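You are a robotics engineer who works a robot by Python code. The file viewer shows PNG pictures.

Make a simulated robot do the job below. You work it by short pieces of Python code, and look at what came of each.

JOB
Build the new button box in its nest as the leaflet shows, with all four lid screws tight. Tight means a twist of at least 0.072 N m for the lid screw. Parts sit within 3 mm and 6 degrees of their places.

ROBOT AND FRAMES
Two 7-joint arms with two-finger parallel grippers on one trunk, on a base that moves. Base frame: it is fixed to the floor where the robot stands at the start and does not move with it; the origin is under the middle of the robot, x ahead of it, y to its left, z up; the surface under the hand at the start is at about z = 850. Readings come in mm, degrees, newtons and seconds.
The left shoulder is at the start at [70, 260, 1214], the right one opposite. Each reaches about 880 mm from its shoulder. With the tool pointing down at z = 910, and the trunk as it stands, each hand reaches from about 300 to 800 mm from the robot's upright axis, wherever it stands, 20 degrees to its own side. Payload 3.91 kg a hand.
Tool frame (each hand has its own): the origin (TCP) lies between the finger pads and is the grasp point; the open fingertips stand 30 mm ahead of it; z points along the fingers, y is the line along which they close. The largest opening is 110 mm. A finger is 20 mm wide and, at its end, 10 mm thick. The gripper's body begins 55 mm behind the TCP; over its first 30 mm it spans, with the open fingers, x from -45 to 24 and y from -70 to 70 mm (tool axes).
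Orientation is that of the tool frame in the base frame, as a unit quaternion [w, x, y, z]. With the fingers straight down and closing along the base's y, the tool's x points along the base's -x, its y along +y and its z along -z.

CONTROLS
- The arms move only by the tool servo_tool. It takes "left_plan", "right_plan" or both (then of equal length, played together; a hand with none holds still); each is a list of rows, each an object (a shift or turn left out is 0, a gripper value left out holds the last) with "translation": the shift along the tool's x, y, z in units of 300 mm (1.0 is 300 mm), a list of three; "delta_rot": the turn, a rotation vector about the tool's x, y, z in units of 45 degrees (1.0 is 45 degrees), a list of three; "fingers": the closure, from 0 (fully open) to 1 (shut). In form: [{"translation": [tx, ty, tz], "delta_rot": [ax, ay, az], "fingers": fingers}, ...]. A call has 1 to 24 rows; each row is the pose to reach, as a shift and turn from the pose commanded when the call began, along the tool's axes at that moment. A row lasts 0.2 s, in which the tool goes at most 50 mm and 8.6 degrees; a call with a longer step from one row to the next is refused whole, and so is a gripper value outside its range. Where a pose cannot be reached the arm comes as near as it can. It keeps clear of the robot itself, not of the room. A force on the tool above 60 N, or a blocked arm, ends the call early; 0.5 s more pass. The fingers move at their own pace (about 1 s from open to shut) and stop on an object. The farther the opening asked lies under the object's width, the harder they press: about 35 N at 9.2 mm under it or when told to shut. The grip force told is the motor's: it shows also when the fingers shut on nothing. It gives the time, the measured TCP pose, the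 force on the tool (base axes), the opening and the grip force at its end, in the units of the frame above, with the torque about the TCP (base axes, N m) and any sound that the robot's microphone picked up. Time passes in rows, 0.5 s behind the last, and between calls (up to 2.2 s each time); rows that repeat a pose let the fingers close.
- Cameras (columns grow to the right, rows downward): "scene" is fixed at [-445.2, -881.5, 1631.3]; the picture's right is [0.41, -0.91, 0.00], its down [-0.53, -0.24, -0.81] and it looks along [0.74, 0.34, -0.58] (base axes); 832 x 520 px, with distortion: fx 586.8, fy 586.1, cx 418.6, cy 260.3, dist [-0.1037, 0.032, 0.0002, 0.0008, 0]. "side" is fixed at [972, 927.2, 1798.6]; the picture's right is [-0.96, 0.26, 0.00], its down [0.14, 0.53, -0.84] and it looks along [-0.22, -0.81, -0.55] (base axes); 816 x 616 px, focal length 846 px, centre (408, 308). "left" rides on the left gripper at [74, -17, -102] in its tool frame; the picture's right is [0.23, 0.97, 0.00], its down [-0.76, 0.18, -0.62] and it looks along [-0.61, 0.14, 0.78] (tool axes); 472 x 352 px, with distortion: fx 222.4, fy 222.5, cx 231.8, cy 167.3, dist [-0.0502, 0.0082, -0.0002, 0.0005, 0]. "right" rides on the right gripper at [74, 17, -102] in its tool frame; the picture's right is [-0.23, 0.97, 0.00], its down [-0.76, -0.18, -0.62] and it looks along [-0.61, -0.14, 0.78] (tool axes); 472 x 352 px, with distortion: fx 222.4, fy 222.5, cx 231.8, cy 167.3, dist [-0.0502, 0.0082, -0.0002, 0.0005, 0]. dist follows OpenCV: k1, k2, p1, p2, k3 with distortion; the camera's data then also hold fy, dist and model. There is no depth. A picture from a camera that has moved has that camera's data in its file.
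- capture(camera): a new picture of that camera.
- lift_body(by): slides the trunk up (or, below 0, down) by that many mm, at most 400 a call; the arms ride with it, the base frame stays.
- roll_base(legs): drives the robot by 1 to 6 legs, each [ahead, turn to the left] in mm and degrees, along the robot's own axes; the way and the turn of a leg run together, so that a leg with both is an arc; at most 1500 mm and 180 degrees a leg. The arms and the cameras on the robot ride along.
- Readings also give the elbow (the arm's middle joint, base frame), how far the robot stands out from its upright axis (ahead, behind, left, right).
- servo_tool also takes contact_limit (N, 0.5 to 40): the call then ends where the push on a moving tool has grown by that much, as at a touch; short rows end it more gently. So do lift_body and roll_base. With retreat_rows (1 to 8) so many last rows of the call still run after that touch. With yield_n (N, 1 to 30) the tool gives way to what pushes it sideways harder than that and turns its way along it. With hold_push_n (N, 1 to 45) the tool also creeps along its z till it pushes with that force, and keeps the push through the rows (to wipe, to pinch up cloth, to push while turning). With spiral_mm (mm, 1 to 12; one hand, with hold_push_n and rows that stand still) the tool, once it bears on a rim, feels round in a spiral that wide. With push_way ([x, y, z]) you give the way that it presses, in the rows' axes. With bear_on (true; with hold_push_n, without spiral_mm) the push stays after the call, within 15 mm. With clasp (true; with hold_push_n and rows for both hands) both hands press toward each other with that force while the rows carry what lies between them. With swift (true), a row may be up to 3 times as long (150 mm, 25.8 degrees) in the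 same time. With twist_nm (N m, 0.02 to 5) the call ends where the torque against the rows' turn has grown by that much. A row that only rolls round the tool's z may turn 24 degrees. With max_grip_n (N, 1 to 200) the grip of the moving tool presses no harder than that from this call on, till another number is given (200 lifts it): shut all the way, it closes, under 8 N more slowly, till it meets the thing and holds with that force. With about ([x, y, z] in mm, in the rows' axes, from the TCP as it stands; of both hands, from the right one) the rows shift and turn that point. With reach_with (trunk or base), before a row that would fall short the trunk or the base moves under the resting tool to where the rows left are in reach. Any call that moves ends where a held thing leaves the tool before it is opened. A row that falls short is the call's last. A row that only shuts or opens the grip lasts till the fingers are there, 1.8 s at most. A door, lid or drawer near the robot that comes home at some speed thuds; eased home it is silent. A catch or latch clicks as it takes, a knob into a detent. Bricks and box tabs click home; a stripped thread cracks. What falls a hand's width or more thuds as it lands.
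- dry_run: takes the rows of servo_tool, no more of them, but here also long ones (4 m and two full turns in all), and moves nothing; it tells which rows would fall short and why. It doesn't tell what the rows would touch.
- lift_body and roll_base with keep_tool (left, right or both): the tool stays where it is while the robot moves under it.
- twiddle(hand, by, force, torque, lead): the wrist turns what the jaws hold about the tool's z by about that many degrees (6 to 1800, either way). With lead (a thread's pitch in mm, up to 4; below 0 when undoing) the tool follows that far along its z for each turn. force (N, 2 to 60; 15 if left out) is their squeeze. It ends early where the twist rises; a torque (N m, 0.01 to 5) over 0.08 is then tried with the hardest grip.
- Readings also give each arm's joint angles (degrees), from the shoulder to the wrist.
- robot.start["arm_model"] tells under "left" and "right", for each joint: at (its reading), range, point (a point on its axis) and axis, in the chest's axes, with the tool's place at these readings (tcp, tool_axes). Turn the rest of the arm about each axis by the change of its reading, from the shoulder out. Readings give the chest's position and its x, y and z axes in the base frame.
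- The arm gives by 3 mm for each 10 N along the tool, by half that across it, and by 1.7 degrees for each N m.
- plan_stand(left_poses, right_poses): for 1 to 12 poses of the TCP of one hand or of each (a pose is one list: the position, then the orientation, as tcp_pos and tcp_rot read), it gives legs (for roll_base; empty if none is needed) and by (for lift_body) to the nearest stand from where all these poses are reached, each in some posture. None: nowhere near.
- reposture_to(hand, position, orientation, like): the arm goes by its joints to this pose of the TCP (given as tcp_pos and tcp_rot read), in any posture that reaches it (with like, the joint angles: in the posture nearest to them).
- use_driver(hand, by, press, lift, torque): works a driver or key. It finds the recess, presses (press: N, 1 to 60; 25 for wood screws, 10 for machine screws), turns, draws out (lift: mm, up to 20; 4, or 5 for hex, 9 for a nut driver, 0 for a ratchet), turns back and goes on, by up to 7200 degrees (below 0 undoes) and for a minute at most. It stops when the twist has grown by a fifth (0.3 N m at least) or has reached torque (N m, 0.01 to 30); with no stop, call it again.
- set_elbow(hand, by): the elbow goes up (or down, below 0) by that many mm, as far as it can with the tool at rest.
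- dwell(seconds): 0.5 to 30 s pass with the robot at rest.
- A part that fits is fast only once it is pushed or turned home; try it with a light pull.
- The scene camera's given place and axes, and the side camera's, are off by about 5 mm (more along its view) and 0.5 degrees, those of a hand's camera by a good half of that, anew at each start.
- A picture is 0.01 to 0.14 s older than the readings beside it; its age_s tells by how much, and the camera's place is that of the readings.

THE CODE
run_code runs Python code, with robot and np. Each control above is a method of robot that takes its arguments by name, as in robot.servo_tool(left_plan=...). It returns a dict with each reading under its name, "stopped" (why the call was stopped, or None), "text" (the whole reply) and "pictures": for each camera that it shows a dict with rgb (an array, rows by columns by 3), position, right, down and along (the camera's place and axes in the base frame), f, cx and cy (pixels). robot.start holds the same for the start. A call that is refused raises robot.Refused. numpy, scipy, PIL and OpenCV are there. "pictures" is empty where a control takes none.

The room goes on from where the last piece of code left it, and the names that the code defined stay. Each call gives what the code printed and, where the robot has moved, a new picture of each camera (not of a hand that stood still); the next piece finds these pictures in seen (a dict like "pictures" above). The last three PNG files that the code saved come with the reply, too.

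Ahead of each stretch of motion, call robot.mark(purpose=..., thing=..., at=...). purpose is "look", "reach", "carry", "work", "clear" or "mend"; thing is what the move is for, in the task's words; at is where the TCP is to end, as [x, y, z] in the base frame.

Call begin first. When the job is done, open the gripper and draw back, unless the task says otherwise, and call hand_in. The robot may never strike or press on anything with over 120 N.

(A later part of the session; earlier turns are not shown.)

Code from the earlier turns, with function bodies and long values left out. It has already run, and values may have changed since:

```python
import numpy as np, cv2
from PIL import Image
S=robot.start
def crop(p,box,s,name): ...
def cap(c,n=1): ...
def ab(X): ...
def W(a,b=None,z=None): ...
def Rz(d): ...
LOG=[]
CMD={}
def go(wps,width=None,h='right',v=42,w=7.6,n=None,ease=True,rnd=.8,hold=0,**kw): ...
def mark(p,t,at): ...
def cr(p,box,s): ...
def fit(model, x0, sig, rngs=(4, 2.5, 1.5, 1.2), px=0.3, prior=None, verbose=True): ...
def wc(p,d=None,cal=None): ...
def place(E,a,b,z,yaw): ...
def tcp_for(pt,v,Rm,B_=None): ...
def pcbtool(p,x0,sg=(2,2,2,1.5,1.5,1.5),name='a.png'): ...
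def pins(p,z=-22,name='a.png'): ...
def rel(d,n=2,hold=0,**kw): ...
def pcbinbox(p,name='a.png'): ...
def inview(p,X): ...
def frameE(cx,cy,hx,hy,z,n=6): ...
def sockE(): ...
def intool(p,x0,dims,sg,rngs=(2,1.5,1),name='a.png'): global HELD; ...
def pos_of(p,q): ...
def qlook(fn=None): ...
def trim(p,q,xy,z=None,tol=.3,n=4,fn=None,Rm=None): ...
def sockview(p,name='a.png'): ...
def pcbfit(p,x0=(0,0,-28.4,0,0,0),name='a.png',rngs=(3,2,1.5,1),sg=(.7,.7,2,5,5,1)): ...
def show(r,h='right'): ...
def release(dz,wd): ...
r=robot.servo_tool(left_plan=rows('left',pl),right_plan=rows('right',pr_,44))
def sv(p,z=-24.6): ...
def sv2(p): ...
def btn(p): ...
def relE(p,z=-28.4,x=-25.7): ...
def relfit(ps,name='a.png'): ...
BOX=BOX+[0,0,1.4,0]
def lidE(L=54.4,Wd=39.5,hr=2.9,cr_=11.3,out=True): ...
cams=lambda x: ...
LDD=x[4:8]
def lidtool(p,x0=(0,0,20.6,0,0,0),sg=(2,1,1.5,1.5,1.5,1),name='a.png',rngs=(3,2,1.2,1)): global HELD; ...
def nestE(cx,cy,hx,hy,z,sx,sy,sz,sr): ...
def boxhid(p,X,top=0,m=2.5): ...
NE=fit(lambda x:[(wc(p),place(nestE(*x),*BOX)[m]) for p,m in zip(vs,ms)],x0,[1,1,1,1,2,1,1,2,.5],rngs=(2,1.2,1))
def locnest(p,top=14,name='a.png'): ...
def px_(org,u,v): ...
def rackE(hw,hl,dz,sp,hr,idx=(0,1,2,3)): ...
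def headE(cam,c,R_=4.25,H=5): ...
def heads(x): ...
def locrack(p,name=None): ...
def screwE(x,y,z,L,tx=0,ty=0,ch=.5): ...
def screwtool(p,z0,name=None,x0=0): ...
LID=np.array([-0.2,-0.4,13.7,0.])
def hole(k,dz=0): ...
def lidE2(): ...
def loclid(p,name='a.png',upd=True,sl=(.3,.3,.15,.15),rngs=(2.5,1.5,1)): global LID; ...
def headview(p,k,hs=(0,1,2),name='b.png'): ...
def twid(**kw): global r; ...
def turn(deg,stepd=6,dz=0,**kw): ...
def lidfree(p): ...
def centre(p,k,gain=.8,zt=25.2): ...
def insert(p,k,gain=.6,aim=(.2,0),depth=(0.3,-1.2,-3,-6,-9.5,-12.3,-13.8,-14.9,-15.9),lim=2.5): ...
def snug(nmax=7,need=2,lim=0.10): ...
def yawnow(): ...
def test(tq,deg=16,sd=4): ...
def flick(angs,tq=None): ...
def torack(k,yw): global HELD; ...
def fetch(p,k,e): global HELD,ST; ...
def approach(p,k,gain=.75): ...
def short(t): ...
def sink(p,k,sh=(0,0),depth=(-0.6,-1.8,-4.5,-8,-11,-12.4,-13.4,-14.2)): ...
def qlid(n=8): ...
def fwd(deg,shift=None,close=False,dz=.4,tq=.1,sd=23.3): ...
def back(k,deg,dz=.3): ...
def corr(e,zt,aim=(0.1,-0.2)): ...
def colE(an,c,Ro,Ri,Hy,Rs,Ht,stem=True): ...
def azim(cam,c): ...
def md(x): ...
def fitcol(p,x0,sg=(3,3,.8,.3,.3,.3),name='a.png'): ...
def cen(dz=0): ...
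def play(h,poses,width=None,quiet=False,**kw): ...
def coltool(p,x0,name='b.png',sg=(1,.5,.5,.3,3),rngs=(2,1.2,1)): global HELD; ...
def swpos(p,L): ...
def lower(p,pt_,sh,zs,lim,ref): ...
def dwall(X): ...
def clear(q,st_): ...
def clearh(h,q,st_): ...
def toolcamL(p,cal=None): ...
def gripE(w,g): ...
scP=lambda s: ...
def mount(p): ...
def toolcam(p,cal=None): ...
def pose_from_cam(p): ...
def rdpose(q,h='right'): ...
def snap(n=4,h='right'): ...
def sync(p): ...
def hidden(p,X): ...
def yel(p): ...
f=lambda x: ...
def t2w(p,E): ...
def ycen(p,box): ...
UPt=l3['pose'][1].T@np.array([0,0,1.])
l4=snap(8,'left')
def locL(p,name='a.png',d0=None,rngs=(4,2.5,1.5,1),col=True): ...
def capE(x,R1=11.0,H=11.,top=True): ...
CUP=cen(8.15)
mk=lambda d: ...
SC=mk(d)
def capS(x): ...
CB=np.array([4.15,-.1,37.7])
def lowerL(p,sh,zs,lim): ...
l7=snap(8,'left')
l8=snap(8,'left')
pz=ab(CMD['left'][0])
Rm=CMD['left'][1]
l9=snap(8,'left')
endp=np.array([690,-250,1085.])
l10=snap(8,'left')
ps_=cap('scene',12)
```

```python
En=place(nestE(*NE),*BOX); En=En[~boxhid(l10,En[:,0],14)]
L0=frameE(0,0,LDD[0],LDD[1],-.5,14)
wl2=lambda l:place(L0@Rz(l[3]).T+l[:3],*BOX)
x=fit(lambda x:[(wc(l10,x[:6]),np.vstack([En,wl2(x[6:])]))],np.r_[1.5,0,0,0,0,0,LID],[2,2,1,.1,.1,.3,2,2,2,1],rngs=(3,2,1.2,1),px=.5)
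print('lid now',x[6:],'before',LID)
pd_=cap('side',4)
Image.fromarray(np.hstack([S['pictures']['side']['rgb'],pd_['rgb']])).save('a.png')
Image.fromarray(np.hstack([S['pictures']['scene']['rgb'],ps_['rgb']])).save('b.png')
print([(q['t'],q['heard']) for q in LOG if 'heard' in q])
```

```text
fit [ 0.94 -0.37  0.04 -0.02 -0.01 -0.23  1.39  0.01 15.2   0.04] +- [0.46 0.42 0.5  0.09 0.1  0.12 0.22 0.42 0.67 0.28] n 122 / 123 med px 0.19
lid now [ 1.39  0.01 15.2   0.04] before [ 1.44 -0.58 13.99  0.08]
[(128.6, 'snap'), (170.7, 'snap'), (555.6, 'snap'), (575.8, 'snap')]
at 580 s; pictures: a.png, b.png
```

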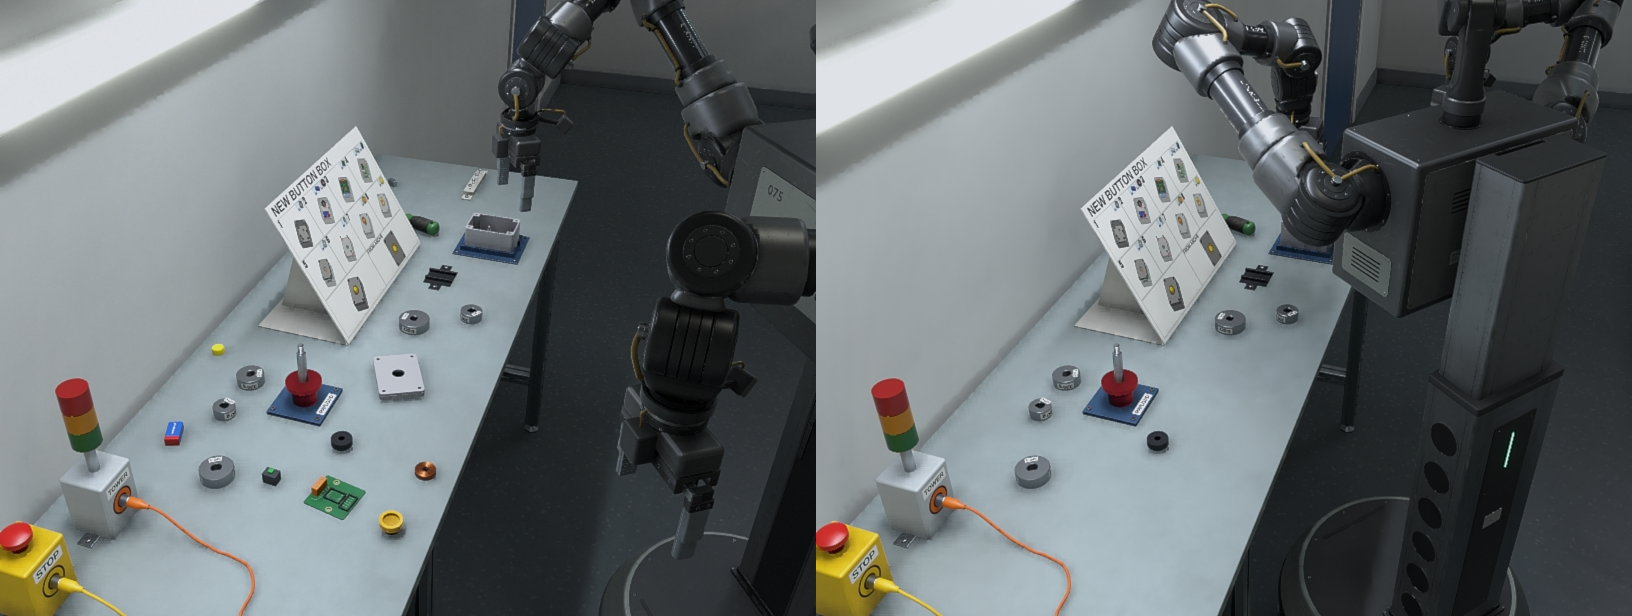

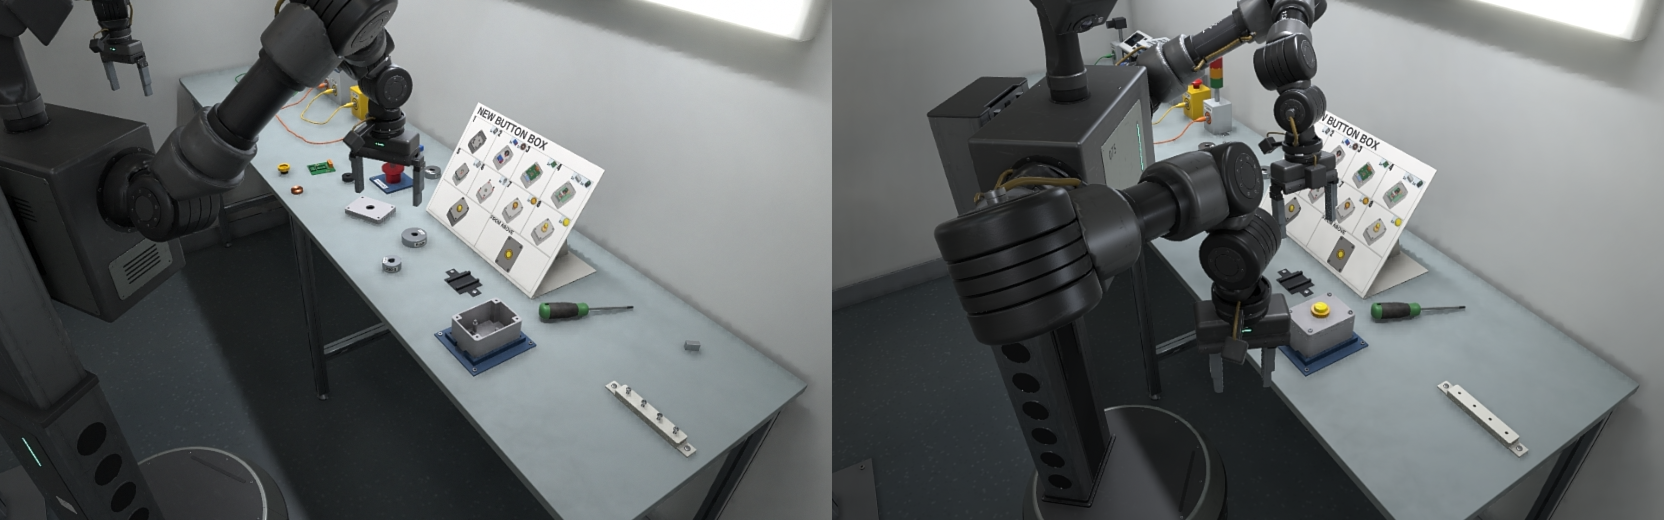

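```python
old=[q['pictures']['scene'] for q in LOG if 558<q['t']<570.5 and q['pictures'].get('scene') is not None]; print(len(old))
for p in old[-3:]:
    out=[]
    for (u,v) in [(478,330),(518,312),(497,294),(474,369),(530,343)]:
        A=p['rgb'][v-7:v+8,u-7:u+8].mean(2).astype(np.float32); B_=ps_['rgb'][v-7:v+8,u-7:u+8].mean(2).astype(np.float32)
        try:
            cc,M=cv2.findTransformECC(A,B_,np.eye(2,3,dtype=np.float32),cv2.MOTION_TRANSLATION,(3,100,1e-6),None,1); out.append(M[:,2].round(2).tolist())
        except Exception as ex: out.append(None)
    print([None if o is None else np.round(o,2) for o in out])
x4=fit(lambda x:[(wc(l4,x[:6]),np.vstack([En,wl2(x[6:])])[~hidden(l4,np.vstack([En,wl2(LID)])[:,0])])],np.r_[0,0,0,0,0,0,LID],[2,2,1,.1,.1,.3,2,2,2,1],rngs=(2,1.2,1),px=.5)
```

```text
0
fit [-0.04  0.17  0.27 -0.02 -0.01  0.03  1.31 -0.22 14.55  0.26] +- [0.36 0.33 0.4  0.1  0.1  0.11 0.21 0.34 0.58 0.26] n 101 / 106 med px 0.17
at 580 s; pictures: none, as the robot has not moved
```

```python
for nm,(u,v) in dict(screwA=(478,330),screwB=(518,312),nestA=(474,369),nestB=(530,343)).items():
    A=SC['rgb'][v-6:v+7,u-6:u+7].mean(2).astype(np.float32); B2=ps_['rgb'][v-6:v+7,u-6:u+7].mean(2).astype(np.float32)
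    cc,M=cv2.findTransformECC(A,B2,np.eye(2,3,dtype=np.float32),cv2.MOTION_TRANSLATION,(3,100,1e-6),None,1); print(nm,round(cc,3),M[:,2],'px  (1 px = about 2 mm)')
```

```text
screwA 0.959 [-0.03 -0.12] px  (1 px = about 2 mm)
screwB 0.905 [0.11 0.02] px  (1 px = about 2 mm)
nestA 0.992 [-0.05  0.03] px  (1 px = about 2 mm)
nestB 0.999 [-0.04 -0.04] px  (1 px = about 2 mm)
at 580 s; pictures: none, as the robot has not moved
```

Request:
hand_in()

```text
Handed in.
```

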